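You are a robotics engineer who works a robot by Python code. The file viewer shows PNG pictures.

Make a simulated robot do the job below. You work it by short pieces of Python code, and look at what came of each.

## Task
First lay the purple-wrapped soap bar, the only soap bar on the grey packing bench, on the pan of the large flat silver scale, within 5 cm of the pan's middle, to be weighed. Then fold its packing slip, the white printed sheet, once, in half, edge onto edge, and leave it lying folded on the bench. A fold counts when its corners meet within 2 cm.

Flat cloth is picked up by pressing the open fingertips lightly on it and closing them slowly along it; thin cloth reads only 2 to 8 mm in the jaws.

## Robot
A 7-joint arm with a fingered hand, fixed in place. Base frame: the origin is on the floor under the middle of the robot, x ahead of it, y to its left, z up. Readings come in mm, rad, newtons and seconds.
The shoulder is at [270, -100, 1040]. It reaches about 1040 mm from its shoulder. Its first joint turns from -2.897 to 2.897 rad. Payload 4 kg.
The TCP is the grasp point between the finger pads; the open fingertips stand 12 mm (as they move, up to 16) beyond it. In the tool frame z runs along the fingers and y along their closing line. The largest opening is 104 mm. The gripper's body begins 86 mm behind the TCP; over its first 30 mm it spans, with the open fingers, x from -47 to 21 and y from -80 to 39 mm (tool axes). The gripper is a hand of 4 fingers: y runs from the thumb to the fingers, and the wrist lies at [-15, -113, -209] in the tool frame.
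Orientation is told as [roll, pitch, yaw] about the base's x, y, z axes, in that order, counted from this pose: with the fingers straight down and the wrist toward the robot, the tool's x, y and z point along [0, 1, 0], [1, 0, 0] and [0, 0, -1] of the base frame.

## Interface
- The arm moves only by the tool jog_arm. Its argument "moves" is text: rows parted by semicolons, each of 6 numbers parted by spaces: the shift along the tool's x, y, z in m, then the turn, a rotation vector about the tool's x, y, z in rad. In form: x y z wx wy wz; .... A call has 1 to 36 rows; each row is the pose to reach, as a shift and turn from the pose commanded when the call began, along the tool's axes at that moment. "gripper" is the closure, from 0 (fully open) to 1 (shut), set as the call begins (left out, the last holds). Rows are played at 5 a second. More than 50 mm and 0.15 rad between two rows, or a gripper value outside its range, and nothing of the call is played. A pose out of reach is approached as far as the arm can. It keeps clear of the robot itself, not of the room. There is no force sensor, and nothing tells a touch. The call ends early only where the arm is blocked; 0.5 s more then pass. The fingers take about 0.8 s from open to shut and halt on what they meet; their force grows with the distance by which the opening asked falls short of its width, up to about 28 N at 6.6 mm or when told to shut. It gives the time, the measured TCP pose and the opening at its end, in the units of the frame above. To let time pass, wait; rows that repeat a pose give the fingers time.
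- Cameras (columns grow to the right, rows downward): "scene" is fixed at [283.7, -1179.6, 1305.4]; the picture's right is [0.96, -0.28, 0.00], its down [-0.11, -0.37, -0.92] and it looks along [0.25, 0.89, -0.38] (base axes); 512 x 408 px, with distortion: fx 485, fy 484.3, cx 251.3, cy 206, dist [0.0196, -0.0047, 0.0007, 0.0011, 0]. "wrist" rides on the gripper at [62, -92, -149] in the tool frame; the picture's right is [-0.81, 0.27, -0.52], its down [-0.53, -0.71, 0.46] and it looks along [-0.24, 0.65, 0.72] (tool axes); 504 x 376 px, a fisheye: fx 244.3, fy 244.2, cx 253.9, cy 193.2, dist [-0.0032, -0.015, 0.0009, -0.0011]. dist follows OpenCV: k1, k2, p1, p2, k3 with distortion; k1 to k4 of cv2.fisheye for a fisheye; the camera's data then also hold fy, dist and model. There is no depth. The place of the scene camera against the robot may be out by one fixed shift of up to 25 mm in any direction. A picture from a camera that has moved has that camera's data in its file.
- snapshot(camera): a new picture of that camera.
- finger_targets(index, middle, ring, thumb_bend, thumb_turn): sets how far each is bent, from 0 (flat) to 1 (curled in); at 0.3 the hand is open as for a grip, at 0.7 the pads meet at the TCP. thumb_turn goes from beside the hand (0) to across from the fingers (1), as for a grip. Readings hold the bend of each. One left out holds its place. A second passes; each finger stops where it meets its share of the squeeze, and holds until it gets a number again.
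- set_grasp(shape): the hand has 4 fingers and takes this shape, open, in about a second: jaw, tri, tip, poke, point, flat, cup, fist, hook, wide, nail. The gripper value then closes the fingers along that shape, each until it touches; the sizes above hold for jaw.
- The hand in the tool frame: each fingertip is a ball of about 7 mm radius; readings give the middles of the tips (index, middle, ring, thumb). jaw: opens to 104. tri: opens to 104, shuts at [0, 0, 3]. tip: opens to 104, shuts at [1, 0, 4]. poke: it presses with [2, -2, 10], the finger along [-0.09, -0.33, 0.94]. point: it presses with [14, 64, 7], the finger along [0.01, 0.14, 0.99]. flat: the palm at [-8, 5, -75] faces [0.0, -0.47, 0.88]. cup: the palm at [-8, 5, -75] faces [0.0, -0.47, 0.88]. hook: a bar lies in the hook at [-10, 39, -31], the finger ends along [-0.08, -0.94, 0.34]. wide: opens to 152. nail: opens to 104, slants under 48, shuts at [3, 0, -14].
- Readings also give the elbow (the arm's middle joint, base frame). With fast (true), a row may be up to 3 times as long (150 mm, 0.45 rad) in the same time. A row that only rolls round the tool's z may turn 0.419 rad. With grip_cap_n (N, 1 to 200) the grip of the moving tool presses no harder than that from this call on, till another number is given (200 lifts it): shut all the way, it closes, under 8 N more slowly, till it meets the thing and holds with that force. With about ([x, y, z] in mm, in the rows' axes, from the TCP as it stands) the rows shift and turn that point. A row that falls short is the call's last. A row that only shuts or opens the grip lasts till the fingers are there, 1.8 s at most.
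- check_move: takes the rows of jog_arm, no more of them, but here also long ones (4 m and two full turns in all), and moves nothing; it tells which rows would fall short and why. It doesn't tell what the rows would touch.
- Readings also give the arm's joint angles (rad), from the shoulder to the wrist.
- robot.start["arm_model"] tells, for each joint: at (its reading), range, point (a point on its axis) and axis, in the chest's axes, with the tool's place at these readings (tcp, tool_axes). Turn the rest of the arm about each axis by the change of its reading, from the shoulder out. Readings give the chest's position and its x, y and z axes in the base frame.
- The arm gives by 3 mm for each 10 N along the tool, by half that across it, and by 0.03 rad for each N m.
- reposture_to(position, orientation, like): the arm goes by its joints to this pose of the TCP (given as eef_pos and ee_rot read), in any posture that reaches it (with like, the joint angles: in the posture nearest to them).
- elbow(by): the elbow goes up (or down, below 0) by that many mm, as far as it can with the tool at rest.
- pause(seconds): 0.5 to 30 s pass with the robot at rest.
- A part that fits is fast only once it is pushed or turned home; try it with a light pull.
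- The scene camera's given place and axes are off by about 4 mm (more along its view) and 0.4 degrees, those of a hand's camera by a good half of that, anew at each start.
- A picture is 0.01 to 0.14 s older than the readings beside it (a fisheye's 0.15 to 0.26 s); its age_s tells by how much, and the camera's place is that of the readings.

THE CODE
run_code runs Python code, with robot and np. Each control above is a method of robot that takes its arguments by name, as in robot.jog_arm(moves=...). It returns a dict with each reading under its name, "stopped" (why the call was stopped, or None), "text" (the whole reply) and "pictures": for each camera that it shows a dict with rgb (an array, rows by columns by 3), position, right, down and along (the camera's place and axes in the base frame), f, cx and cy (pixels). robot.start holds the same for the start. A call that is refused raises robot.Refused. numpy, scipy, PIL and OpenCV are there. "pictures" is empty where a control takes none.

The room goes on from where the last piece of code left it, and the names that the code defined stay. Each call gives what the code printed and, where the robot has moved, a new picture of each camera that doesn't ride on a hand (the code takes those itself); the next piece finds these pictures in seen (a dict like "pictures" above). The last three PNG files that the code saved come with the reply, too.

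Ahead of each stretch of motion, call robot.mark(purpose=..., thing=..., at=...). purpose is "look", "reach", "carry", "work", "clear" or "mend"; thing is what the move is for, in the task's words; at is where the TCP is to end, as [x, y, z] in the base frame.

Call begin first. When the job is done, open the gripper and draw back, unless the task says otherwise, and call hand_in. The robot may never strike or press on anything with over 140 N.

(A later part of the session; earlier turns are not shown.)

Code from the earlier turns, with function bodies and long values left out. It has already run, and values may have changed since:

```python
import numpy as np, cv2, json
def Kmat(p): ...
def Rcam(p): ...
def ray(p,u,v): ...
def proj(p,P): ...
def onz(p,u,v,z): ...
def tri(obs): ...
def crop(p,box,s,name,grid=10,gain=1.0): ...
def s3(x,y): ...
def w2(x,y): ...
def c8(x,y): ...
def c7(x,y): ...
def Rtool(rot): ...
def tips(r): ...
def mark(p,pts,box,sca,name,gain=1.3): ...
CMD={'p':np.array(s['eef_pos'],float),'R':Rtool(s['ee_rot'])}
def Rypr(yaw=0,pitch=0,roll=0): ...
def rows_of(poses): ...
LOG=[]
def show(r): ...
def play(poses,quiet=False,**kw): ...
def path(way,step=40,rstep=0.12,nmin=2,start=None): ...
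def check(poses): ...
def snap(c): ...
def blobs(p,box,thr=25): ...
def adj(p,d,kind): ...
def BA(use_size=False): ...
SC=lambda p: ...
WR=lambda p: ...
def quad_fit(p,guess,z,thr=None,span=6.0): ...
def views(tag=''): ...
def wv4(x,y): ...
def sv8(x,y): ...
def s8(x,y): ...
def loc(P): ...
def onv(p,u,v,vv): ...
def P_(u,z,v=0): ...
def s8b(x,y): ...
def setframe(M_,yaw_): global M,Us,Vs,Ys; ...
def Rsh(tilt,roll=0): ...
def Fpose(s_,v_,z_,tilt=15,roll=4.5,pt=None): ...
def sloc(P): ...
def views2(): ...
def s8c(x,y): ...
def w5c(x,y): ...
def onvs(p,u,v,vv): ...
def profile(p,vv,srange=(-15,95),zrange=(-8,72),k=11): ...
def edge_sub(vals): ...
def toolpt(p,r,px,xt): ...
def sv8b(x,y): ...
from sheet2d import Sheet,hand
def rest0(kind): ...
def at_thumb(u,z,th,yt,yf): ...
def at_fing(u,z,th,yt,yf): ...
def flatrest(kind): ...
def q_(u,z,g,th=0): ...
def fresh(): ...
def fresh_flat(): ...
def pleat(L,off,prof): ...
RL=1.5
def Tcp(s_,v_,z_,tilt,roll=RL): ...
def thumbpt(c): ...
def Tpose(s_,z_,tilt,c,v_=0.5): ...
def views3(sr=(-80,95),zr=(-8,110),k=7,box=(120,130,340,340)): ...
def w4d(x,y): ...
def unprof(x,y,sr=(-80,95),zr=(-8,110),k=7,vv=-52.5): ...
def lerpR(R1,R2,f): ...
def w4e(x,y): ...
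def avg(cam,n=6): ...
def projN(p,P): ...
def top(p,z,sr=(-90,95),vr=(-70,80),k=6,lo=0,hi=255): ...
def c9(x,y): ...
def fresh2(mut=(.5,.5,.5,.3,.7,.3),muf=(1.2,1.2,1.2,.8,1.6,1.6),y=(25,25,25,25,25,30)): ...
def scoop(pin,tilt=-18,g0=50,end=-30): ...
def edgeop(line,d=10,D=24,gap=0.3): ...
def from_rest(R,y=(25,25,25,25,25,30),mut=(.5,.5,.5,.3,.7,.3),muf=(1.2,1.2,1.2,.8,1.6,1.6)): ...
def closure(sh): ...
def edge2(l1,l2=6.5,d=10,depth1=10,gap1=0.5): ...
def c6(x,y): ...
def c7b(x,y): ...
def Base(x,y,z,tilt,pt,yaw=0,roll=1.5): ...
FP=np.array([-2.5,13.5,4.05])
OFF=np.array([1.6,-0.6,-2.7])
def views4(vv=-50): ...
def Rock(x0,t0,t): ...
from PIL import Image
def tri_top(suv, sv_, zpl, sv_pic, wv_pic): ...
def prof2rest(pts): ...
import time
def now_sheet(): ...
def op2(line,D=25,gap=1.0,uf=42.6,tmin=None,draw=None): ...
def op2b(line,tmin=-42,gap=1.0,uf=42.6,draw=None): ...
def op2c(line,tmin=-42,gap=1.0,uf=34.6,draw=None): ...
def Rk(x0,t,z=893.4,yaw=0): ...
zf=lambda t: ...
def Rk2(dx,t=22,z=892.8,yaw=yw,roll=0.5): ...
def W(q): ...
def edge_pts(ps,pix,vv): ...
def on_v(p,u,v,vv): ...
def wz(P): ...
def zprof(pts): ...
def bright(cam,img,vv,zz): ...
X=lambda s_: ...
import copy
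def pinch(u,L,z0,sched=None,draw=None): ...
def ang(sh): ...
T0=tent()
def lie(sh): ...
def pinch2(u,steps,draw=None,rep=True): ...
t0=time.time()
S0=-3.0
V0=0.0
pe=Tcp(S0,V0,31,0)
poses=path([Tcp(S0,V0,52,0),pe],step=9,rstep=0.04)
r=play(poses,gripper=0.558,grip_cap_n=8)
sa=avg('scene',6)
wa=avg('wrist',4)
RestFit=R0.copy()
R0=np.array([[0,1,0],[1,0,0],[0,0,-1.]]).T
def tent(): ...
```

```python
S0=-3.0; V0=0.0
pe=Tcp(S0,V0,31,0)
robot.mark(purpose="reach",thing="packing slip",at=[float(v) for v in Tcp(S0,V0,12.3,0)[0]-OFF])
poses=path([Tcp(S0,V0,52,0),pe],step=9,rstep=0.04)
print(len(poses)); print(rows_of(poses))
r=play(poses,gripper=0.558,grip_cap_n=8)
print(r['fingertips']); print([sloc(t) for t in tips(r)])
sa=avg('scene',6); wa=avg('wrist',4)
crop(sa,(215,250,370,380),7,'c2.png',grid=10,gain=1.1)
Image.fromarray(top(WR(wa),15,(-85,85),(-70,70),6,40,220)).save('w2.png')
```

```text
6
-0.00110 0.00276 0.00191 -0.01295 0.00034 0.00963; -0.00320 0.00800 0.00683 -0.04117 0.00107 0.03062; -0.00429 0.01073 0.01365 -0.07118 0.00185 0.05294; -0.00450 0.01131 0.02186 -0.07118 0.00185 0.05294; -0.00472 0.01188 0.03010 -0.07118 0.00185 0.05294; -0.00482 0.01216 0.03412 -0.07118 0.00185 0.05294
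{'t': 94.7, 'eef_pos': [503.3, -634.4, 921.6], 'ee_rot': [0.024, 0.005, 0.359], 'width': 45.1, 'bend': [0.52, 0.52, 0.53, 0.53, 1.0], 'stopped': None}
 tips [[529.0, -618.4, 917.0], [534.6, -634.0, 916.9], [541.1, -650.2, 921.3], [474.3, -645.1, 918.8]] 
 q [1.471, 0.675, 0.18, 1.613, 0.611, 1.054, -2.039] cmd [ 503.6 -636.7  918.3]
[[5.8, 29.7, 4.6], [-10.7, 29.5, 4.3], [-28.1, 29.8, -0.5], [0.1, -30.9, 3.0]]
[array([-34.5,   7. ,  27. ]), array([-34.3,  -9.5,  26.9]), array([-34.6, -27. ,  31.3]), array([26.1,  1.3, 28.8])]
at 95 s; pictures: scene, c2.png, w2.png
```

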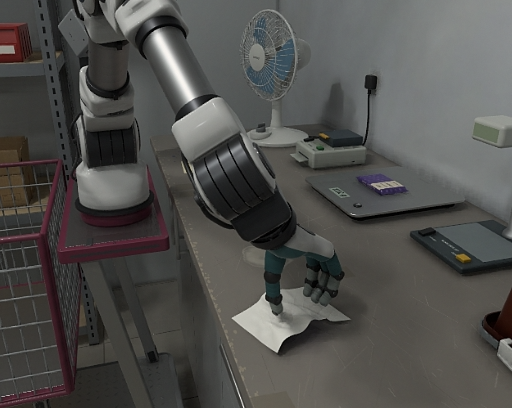

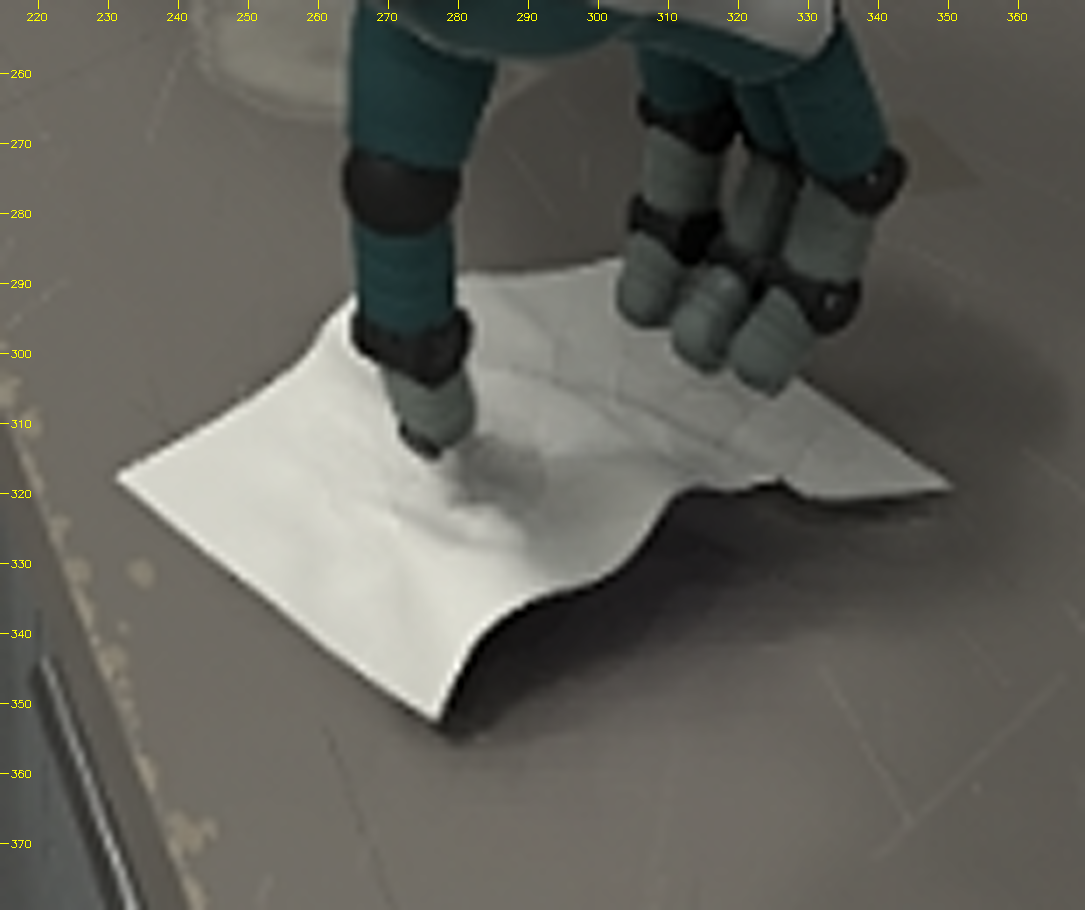

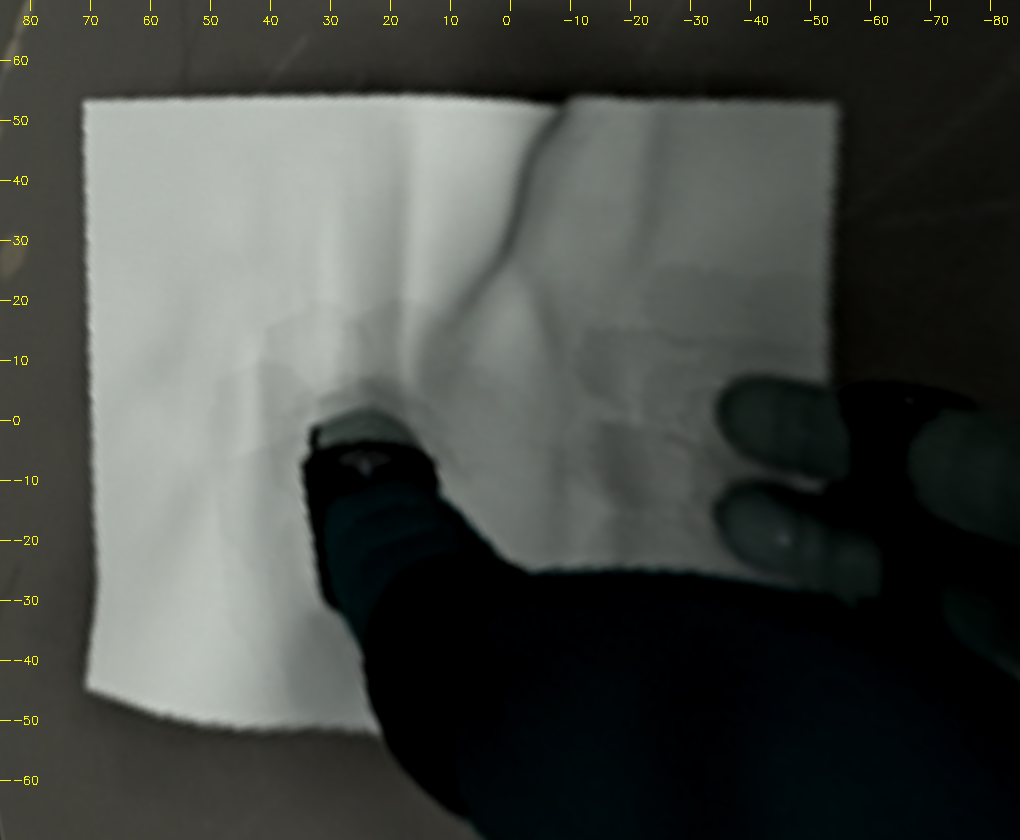

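```python
S0=-1.6; V0=-1.0
robot.mark(purpose="reach",thing="packing slip",at=[float(v) for v in Tcp(S0,V0,11.9,0)[0]-OFF])
r=play([Tcp(S0,V0,z,0) for z in (27,21,16,13,11.9)],grip_cap_n=4)
print(r['fingertips']); print([sloc(t) for t in tips(r)])
def look(zt=12):
    global sa,wa
    sa=avg('scene',4); wa=avg('wrist',3)
    crop(sa,(215,240,370,370),7,'c2.png',grid=10,gain=1.1)
    Image.fromarray(top(WR(wa),zt,(-85,85),(-70,70),6,40,220)).save('w2.png')
look()
```

```text
{'t': 96.0, 'eef_pos': [502.0, -637.0, 900.6], 'ee_rot': [0.022, 0.005, 0.359], 'width': 44.9, 'bend': [0.52, 0.52, 0.53, 0.53, 1.0], 'stopped': None}
 tips [[527.7, -621.0, 896.0], [533.3, -636.6, 895.9], [539.8, -652.8, 900.3], [473.0, -647.7, 897.8]] 
 q [1.477, 0.707, 0.182, 1.618, 0.616, 1.025, -2.063] cmd [ 502.6 -638.1  899.2]
[[5.8, 29.7, 4.6], [-10.7, 29.5, 4.3], [-28.1, 29.8, -0.5], [0.1, -30.9, 3.0]]
[array([-32.4,   5. ,   6. ]), array([-32.2, -11.5,   5.9]), array([-32.5, -29. ,  10.3]), array([28.2, -0.6,  7.8])]
at 96 s; pictures: scene, c2.png, w2.png
```

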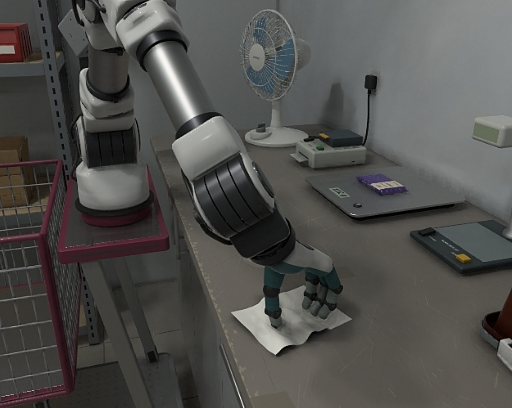

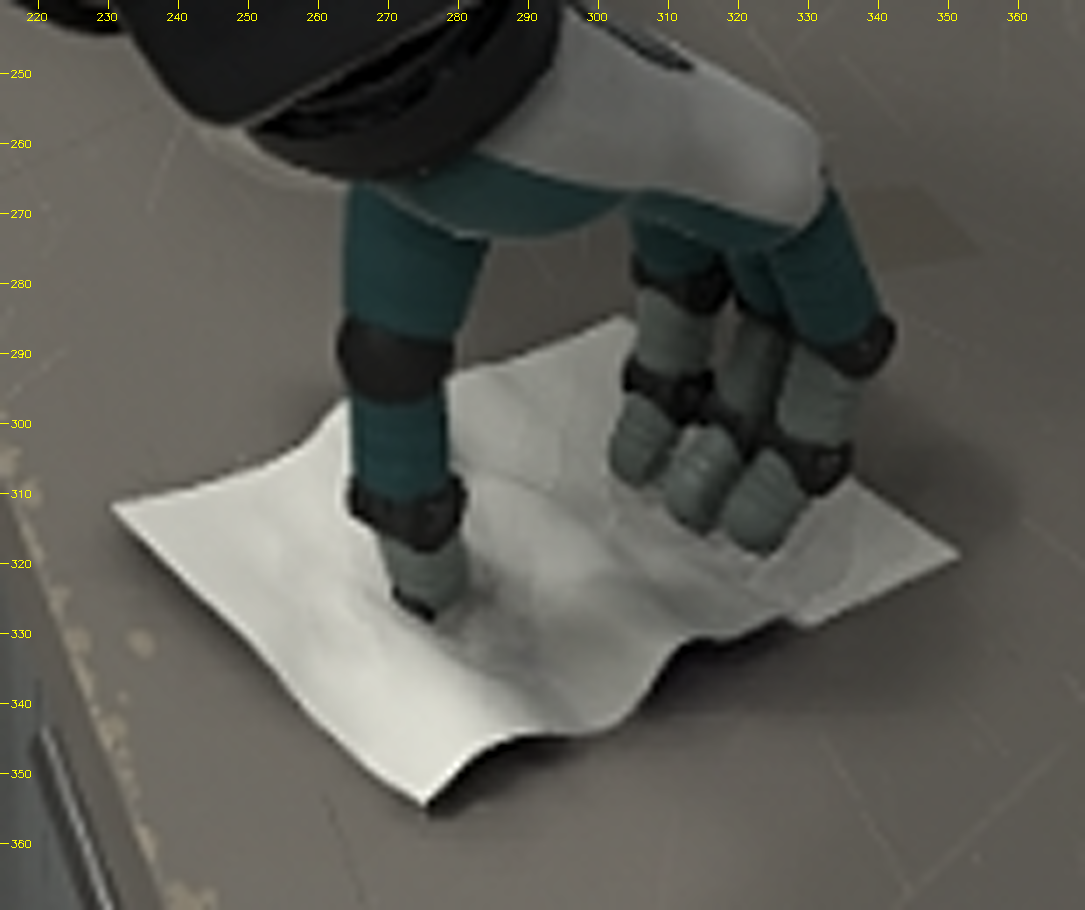

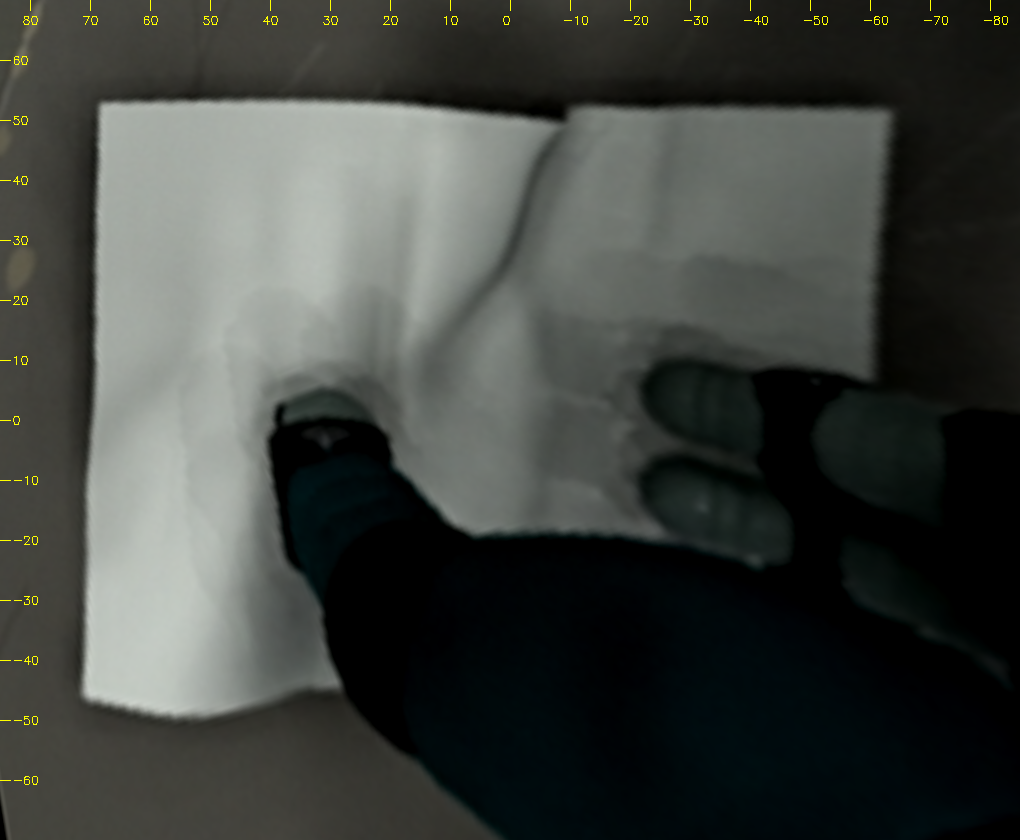

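```python
robot.mark(purpose="work",thing="packing slip",at=[float(v) for v in Tcp(S0,V0,48,0)[0]-OFF])
r=play([Tcp(S0,V0,z,0) for z in (12.9,14)],gripper=0.654,grip_cap_n=4)
print(r['fingertips']); print([sloc(t) for t in tips(r)])
look()
```

```text
{'t': 97.0, 'eef_pos': [501.8, -636.1, 902.3], 'ee_rot': [0.022, 0.005, 0.359], 'width': 34.3, 'bend': [0.58, 0.56, 0.6, 0.58, 1.0], 'stopped': None}
 tips [[521.4, -622.3, 898.8], [528.7, -637.8, 897.5], [531.3, -654.9, 901.2], [482.6, -643.6, 899.7]] 
 q [1.477, 0.707, 0.182, 1.614, 0.614, 1.028, -2.061] cmd [ 502.6 -638.1  901.3]
[[6.0, 23.2, 3.5], [-11.1, 24.6, 4.4], [-28.0, 21.0, 0.4], [-0.3, -20.6, 2.7]]
[array([-26. ,   6.1,   8.8]), array([-27.4, -11. ,   7.5]), array([-23.8, -28. ,  11.2]), array([17.8, -0.2,  9.7])]
at 97 s; pictures: scene, c2.png, w2.png
```

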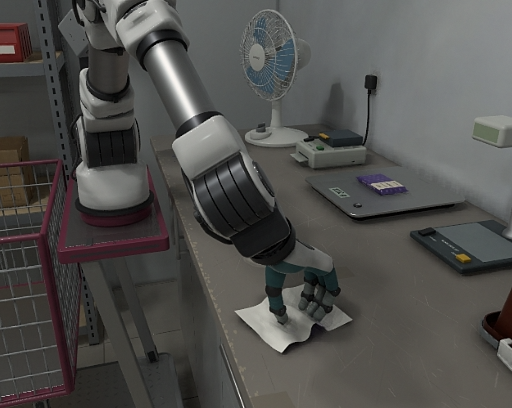

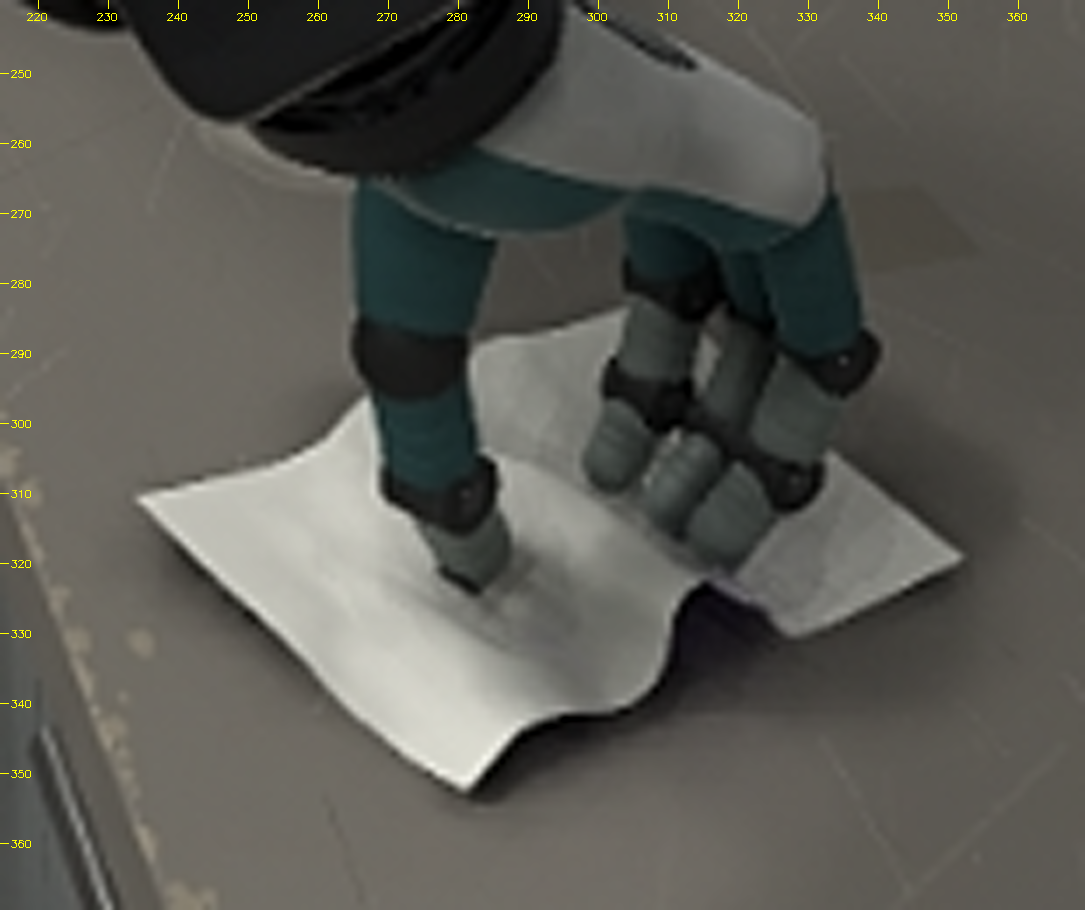

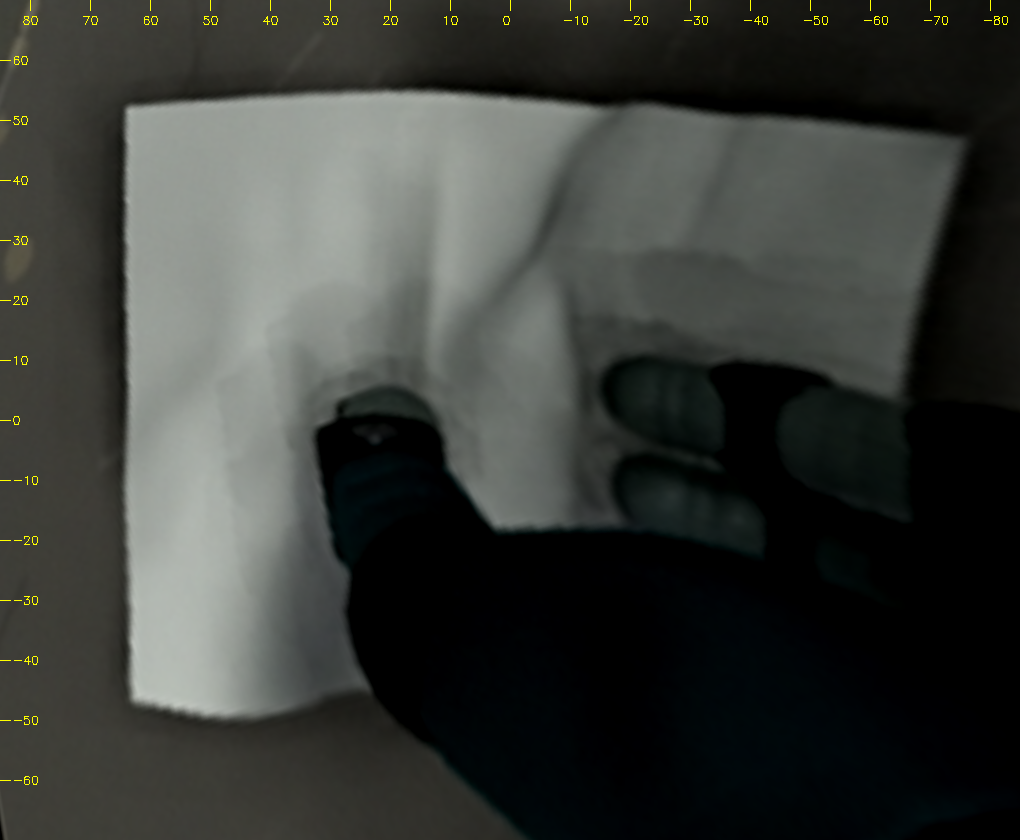

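```python
sa=avg('scene',8)
print(tri_top((233.5,310.7),(64.3,52.5),12,sa,wa),tri_top((281.3,353),(63,-47),12,sa,wa))
print([sloc(onz(SC(sa),352.7,319.3,890+z)) for z in (0,3,6,9)])
print(sloc(WR(wa)['position']))
a=profile(SC(sa),52,(-80,80),(-10,45),7); b=profile(SC(sa),-50,(-80,80),(-10,45),7)
Image.fromarray(np.vstack([a,b])).save('c1.png')
crop(wa,(150,140,330,330),5,'w3.png',grid=20,gain=1.6)
```

```text
(array([64.2, 52.6, 10.4]), np.float64(0.4)) (array([ 62.3, -52. ,   4.2]), np.float64(1.3))
[array([-67.6, -53.6,   0. ]), array([-64.3, -56.3,   3. ]), array([-61., -59.,   6.]), array([-57.7, -61.7,   9. ])]
[ 87.7  55.9 161.3]
at 97 s; pictures: c1.png, w3.png
```

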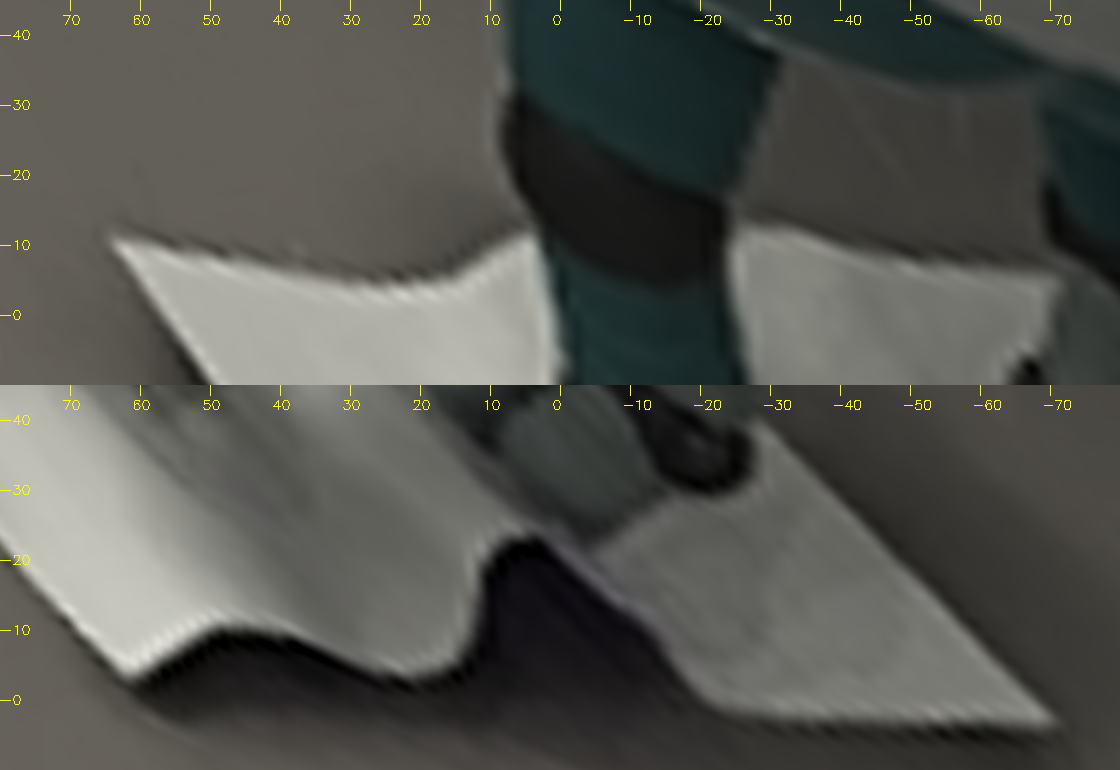

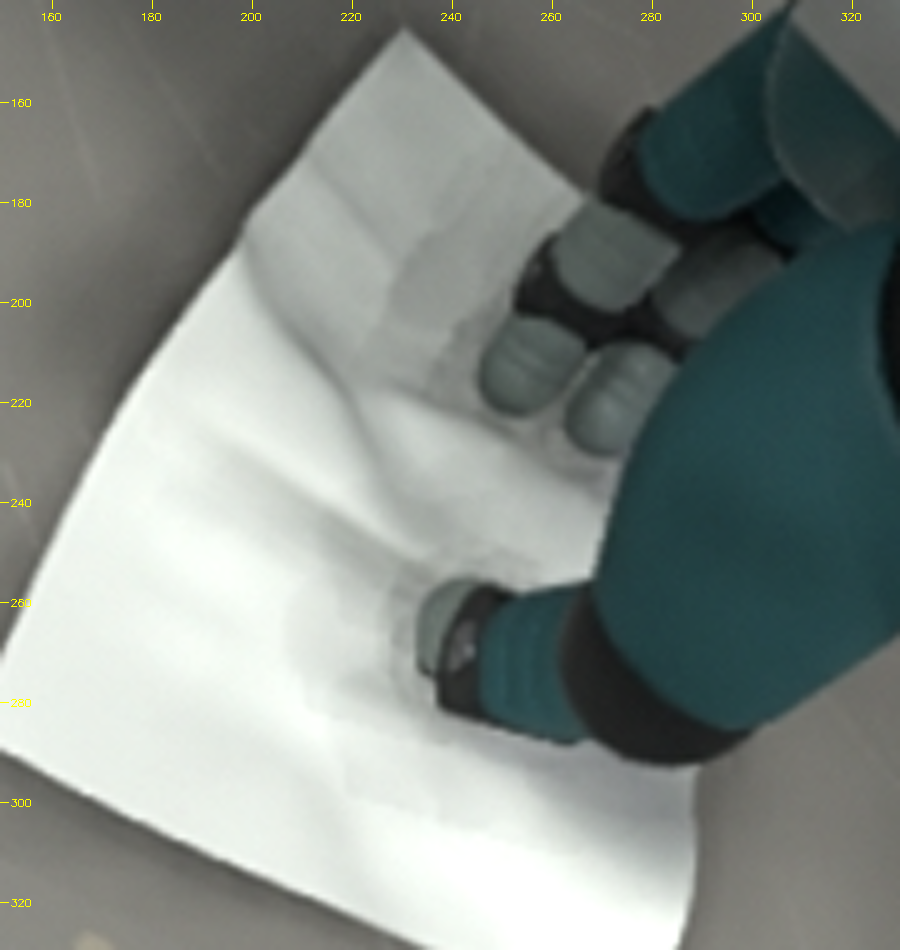

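```python
RF=[RestFit[0],RestFit[1],RestFit[2],RestFit[3],RestFit[2],RestFit[3]]
T1=from_rest(RF,y=(25,25,25,25,25,25),mut=(.5,.5,.5,.5,.5,.5),muf=(1.0,1.0,1.0,1.0,0.7,0.7))
T1.x=T1.x-(T1.x[:,:1].real+T1.x[:,-1:].real)/2
T1.frames=[]; T1.q=np.array(q_(2.8,50,30.3),float); T1.go(q_(2.8,11.3,30.3),0.35)
T1.go([2.8,11.5,0,20,24.7],0.12,snaps=0); T1.go([2.8,12.3,0,20,24.7],0.3)
print((T1.x[:,0].real).round(),(T1.x[:,-1].real).round(),T1.x.imag.max(1).round()); T1.rep(3,15)
def cont(steps,draw=None,conc=False):
    sh=copy.deepcopy(T1); sh.frames=sh.frames[-1:]; u=2.8; z=12.3
    for g_,z1 in steps:
        gt,gf=(g_-1,g_+1) if g_>9 else (g_,g_)
        if not conc: sh.go([u,z,0,gt,gf],0.12,snaps=1); sh.go([u,z1,0,gt,gf],0.2,snaps=0)
        else: sh.go([u,z1,0,gt,gf],0.3,snaps=1)
        z=z1
    sh.go(q_(u,80,7.4),0.3)
    print(steps); sh.rep(3,15); s2=lie(sh); sh.frames+=s2.frames
    if draw: sh.draw(draw,-80,80,1.15,8,zt=125,zb=5)
    return sh,s2
t0=time.time()
C1=cont([(22.3,16),(18,22),(14,31),(10.5,41),(7.4,48)],'m1.png')
C2=cont([(18,20),(14,29),(10.5,40),(7.4,48)],'m2.png')
C3=cont([(18,16),(14,24),(10.5,36),(7.4,48)],'m3.png'); print(time.time()-t0)
```

```text
[-63. -63. -59. -59. -59. -60.] [69. 80. 77. 66. 77. 69.] [16. 10. 16. 23. 15. 21.]
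[-16, 1, 16, 23, 5, -41, -24, 5, -2, -27, 14, 3] sum -104 gap 131.3 h 16.0
[-2, 1, 11, 18, -28, -13, -33, -26, 27, 4, -14, -1] sum -50 gap 143.0 h 10.4
[4, 9, 19, 4, -51, 2, -24, -17, -1, 1, -1, -1] sum -64 gap 135.7 h 15.7
[-1, 7, 19, 15, -26, -31, -21, -4, -1, -15, 16, 1] sum -64 gap 125.2 h 23.0
[4, 9, 19, 4, -51, 2, -24, -17, -1, 1, -1, -1] sum -64 gap 136.0 h 15.3
[-1, 7, 19, 18, -26, -31, -21, -4, -1, -15, 5, 1] sum -72 gap 128.6 h 20.8
[(22.3, 16), (18, 22), (14, 31), (10.5, 41), (7.4, 48)]
[-16, 1, 16, 23, 9, -41, -99, -43, -2, -23, 14, 3] sum -220 gap 17.4 h 94.6
[-2, 1, 11, 18, -16, -73, -128, 27, 27, 4, -14, -1] sum -138 gap 43.4 h 84.8
[4, 9, 19, 4, -51, -19, -127, -17, 20, 1, -1, -1] sum -166 gap 24.5 h 91.2
[-1, 7, 19, 15, -26, -31, -109, -4, -1, -15, 16, 1] sum -152 gap 22.4 h 99.5
[4, 9, 19, 4, -51, 2, -24, -17, -1, 1, -1, -1] sum -64 gap 139.3 h 19.8
[-1, 7, 19, 18, -26, -31, -123, -4, 2, -15, 5, 1] sum -171 gap 15.8 h 94.6
  lying: gap [  4.5  18.1   4.4  26.1 133.3   5.4] du [  4.3   5.7   4.3   6.  130.2   2. ] h [14.6 17.3  9.2 25.6 42.2 10.2]
[(18, 20), (14, 29), (10.5, 40), (7.4, 48)]
[-16, 1, 16, 23, 23, -41, -90, -57, -2, -24, 14, 3] sum -212 gap 17.8 h 93.5
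[-2, 1, 11, 18, 7, -99, -88, 12, 27, 4, -14, -1] sum -117 gap 41.1 h 84.8
[4, 9, 19, 13, -51, -5, -132, -17, 19, 15, -1, -1] sum -136 gap 37.5 h 91.4
[-1, 7, 19, 22, -26, -31, -109, -4, -1, -15, 16, 1] sum -145 gap 22.4 h 99.5
[4, 9, 19, 4, -51, -118, -24, -12, 19, 1, -1, -1] sum -158 gap 36.7 h 92.5
[-1, 7, 19, 22, -26, -31, -117, -4, -1, -15, 12, 1] sum -156 gap 20.4 h 95.9
  lying: gap [ 2.4 47.8 21.8 32.9 17.5 19.6] du [ 2.2 21.1  5.8  8.4 16.1  3.7] h [14.4 43.  21.3 32.   7.6 19.5]
[(18, 16), (14, 24), (10.5, 36), (7.4, 48)]
[-16, 1, 16, 23, 23, -41, -128, 5, -2, -27, 14, 3] sum -190 gap 7.4 h 95.3
[-2, 1, 11, 18, 6, -98, -88, 12, 27, 4, -14, -1] sum -117 gap 41.1 h 84.7
[4, 9, 19, 13, -51, -13, -130, -17, 19, 18, -1, -1] sum -138 gap 39.6 h 91.3
[-1, 7, 19, 22, -26, -31, -110, -4, -1, -15, 16, 1] sum -146 gap 22.4 h 99.5
[4, 9, 19, 7, -51, -118, -24, -14, 20, 1, -1, -1] sum -156 gap 37.0 h 92.5
[-1, 7, 19, 22, -26, -31, -118, -4, -1, -15, 13, 1] sum -157 gap 20.3 h 96.4
  lying: gap [26.1 47.5 17.2 31.4 18.  18.5] du [ 9.7 20.9  4.9  7.8 16.   3.5] h [30.9 42.9 16.7 30.6  8.7 18.4]
45.910271406173706
at 97 s; pictures: m1.png, m2.png, m3.png
```

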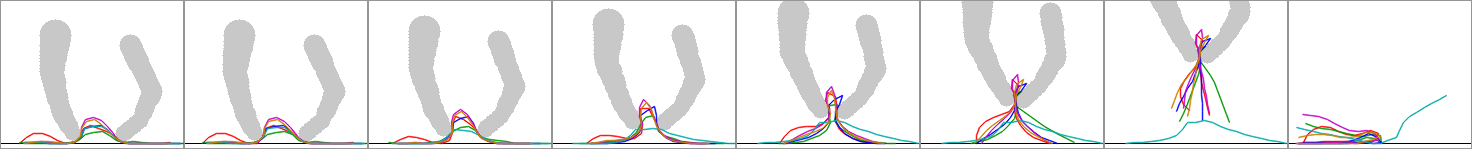

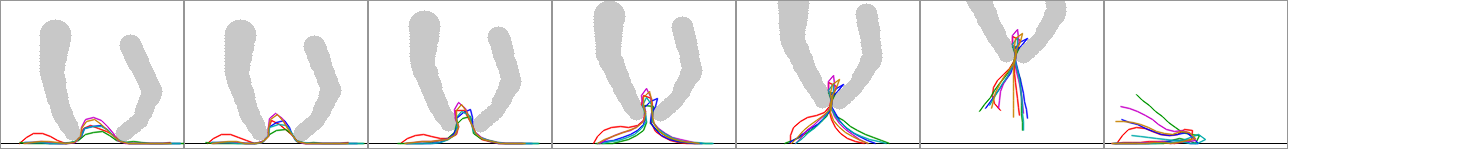

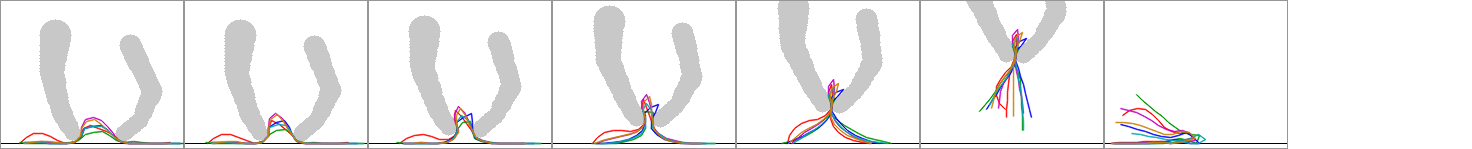

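```python
r=play([Tcp(S0-0.5,V0,z,0) for z in (16,17.8)])
print(r['fingertips']); print([sloc(t) for t in tips(r)])
def look2(zt=14,zr=(-10,55)):
    global sa,wa
    sa=avg('scene',5); wa=avg('wrist',3)
    crop(sa,(215,240,370,370),7,'c2.png',grid=10,gain=1.1)
    Image.fromarray(top(WR(wa),zt,(-85,85),(-70,70),6,30,200)).save('w2.png')
    a=profile(SC(sa),52,(-80,80),zr,7); b=profile(SC(sa),-51,(-80,80),zr,7)
    Image.fromarray(np.vstack([a,b])).save('c1.png')
look2()
```

```text
{'t': 98.1, 'eef_pos': [503.1, -636.6, 906.5], 'ee_rot': [0.022, 0.005, 0.359], 'width': 29.7, 'bend': [0.57, 0.57, 0.62, 0.59, 1.0], 'stopped': None}
 tips [[523.6, -623.0, 903.5], [528.5, -639.3, 902.8], [529.9, -656.4, 907.0], [482.5, -644.4, 903.7]] 
 q [1.475, 0.7, 0.182, 1.614, 0.613, 1.033, -2.056] cmd [ 503.1 -637.9  905.1]
[[5.5, 24.0, 3.0], [-11.5, 22.9, 3.3], [-27.9, 18.1, -1.2], [-0.1, -22.0, 2.9]]
[array([-27.9,   4.7,  13.5]), array([-26.7, -12.3,  12.8]), array([-21.9, -28.8,  17. ]), array([18.1, -0.9, 13.7])]
at 98 s; pictures: scene, c2.png, w2.png, c1.png
```

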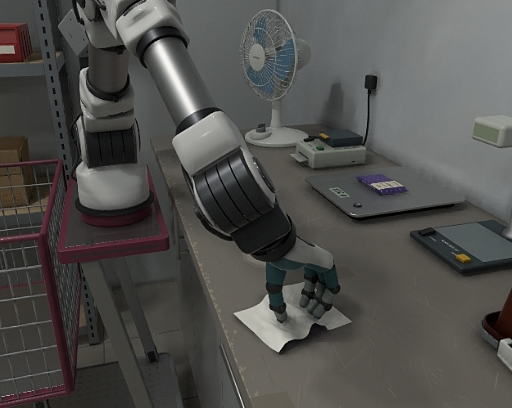

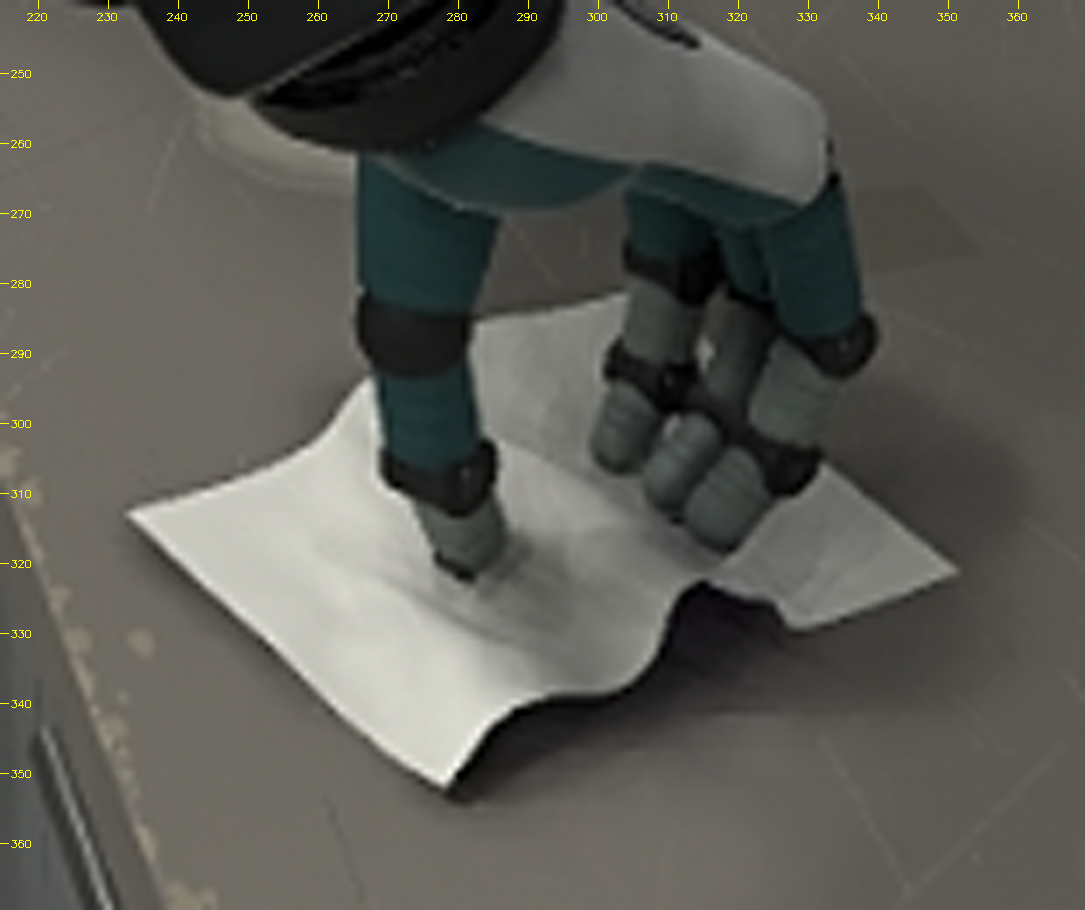

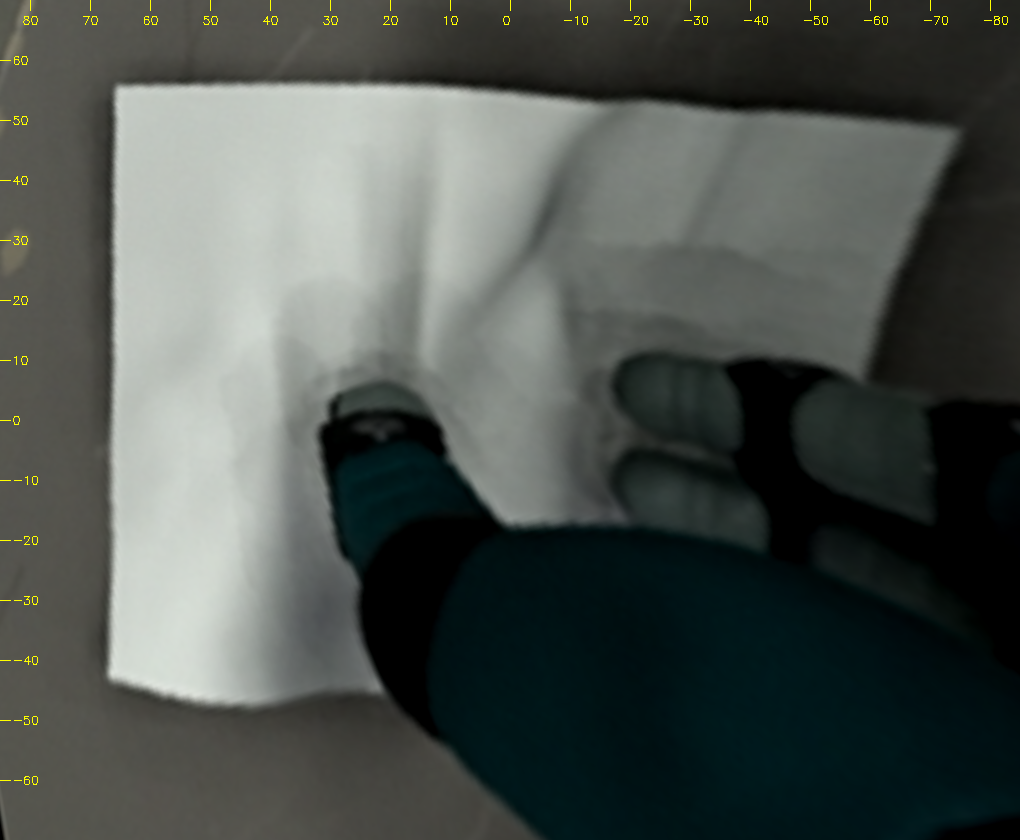

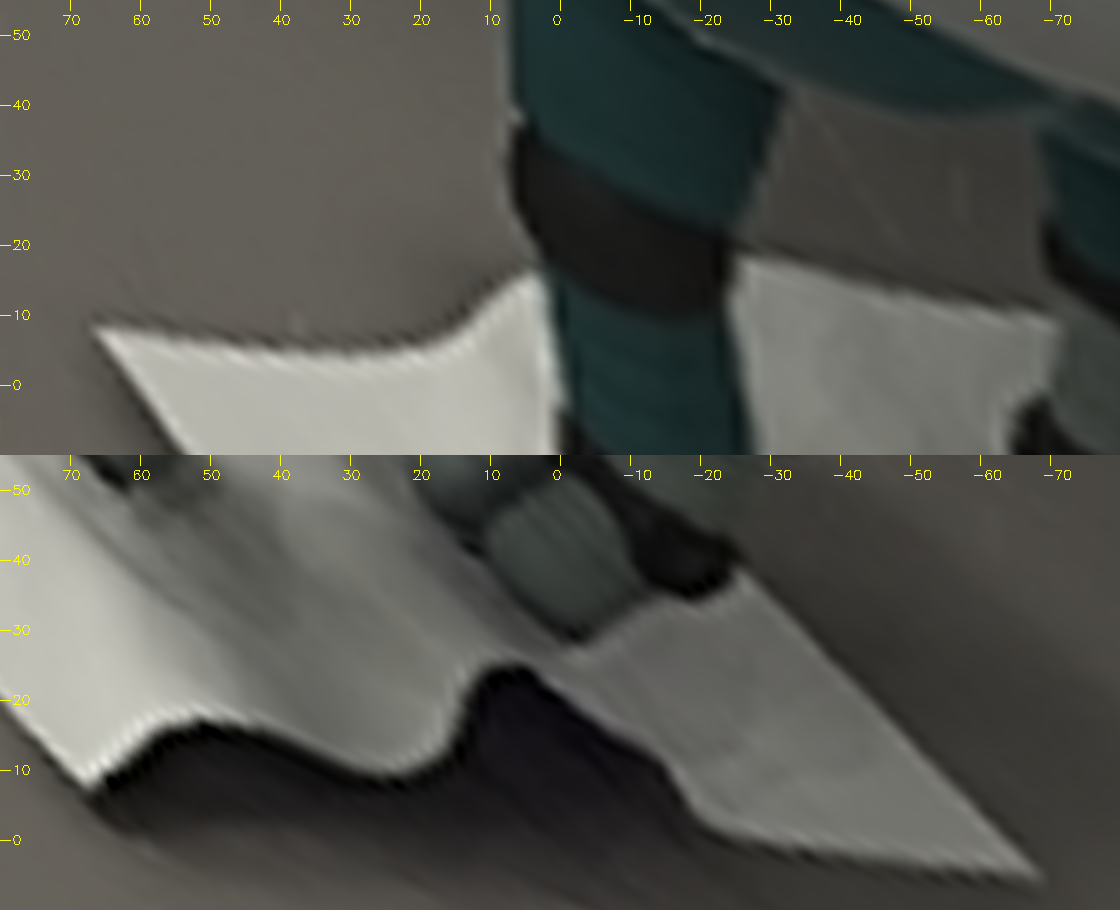

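```python
r=play([Tcp(S0-0.5,V0,z,0) for z in (19.5,22.5)],gripper=0.745,grip_cap_n=4)
print(r['fingertips']); print([sloc(t) for t in tips(r)])
look2(18)
```

```text
{'t': 99.0, 'eef_pos': [501.4, -636.6, 912.1], 'ee_rot': [0.024, 0.005, 0.359], 'width': 26.2, 'bend': [0.62, 0.61, 0.63, 0.61, 1.0], 'stopped': None}
 tips [[516.0, -624.9, 909.1], [524.7, -639.2, 908.5], [526.2, -657.0, 912.0], [486.3, -643.0, 909.7]] 
 q [1.477, 0.689, 0.182, 1.616, 0.613, 1.04, -2.053] cmd [ 503.1 -637.9  909.8]
[[5.7, 17.8, 3.0], [-10.7, 20.9, 3.2], [-27.8, 16.1, -0.6], [-0.7, -16.4, 2.5]]
[array([-20.1,   5.5,  19.1]), array([-23.2, -10.9,  18.5]), array([-18.3, -28.1,  22. ]), array([14.1, -0.9, 19.7])]
at 99 s; pictures: scene, c2.png, w2.png, c1.png
```

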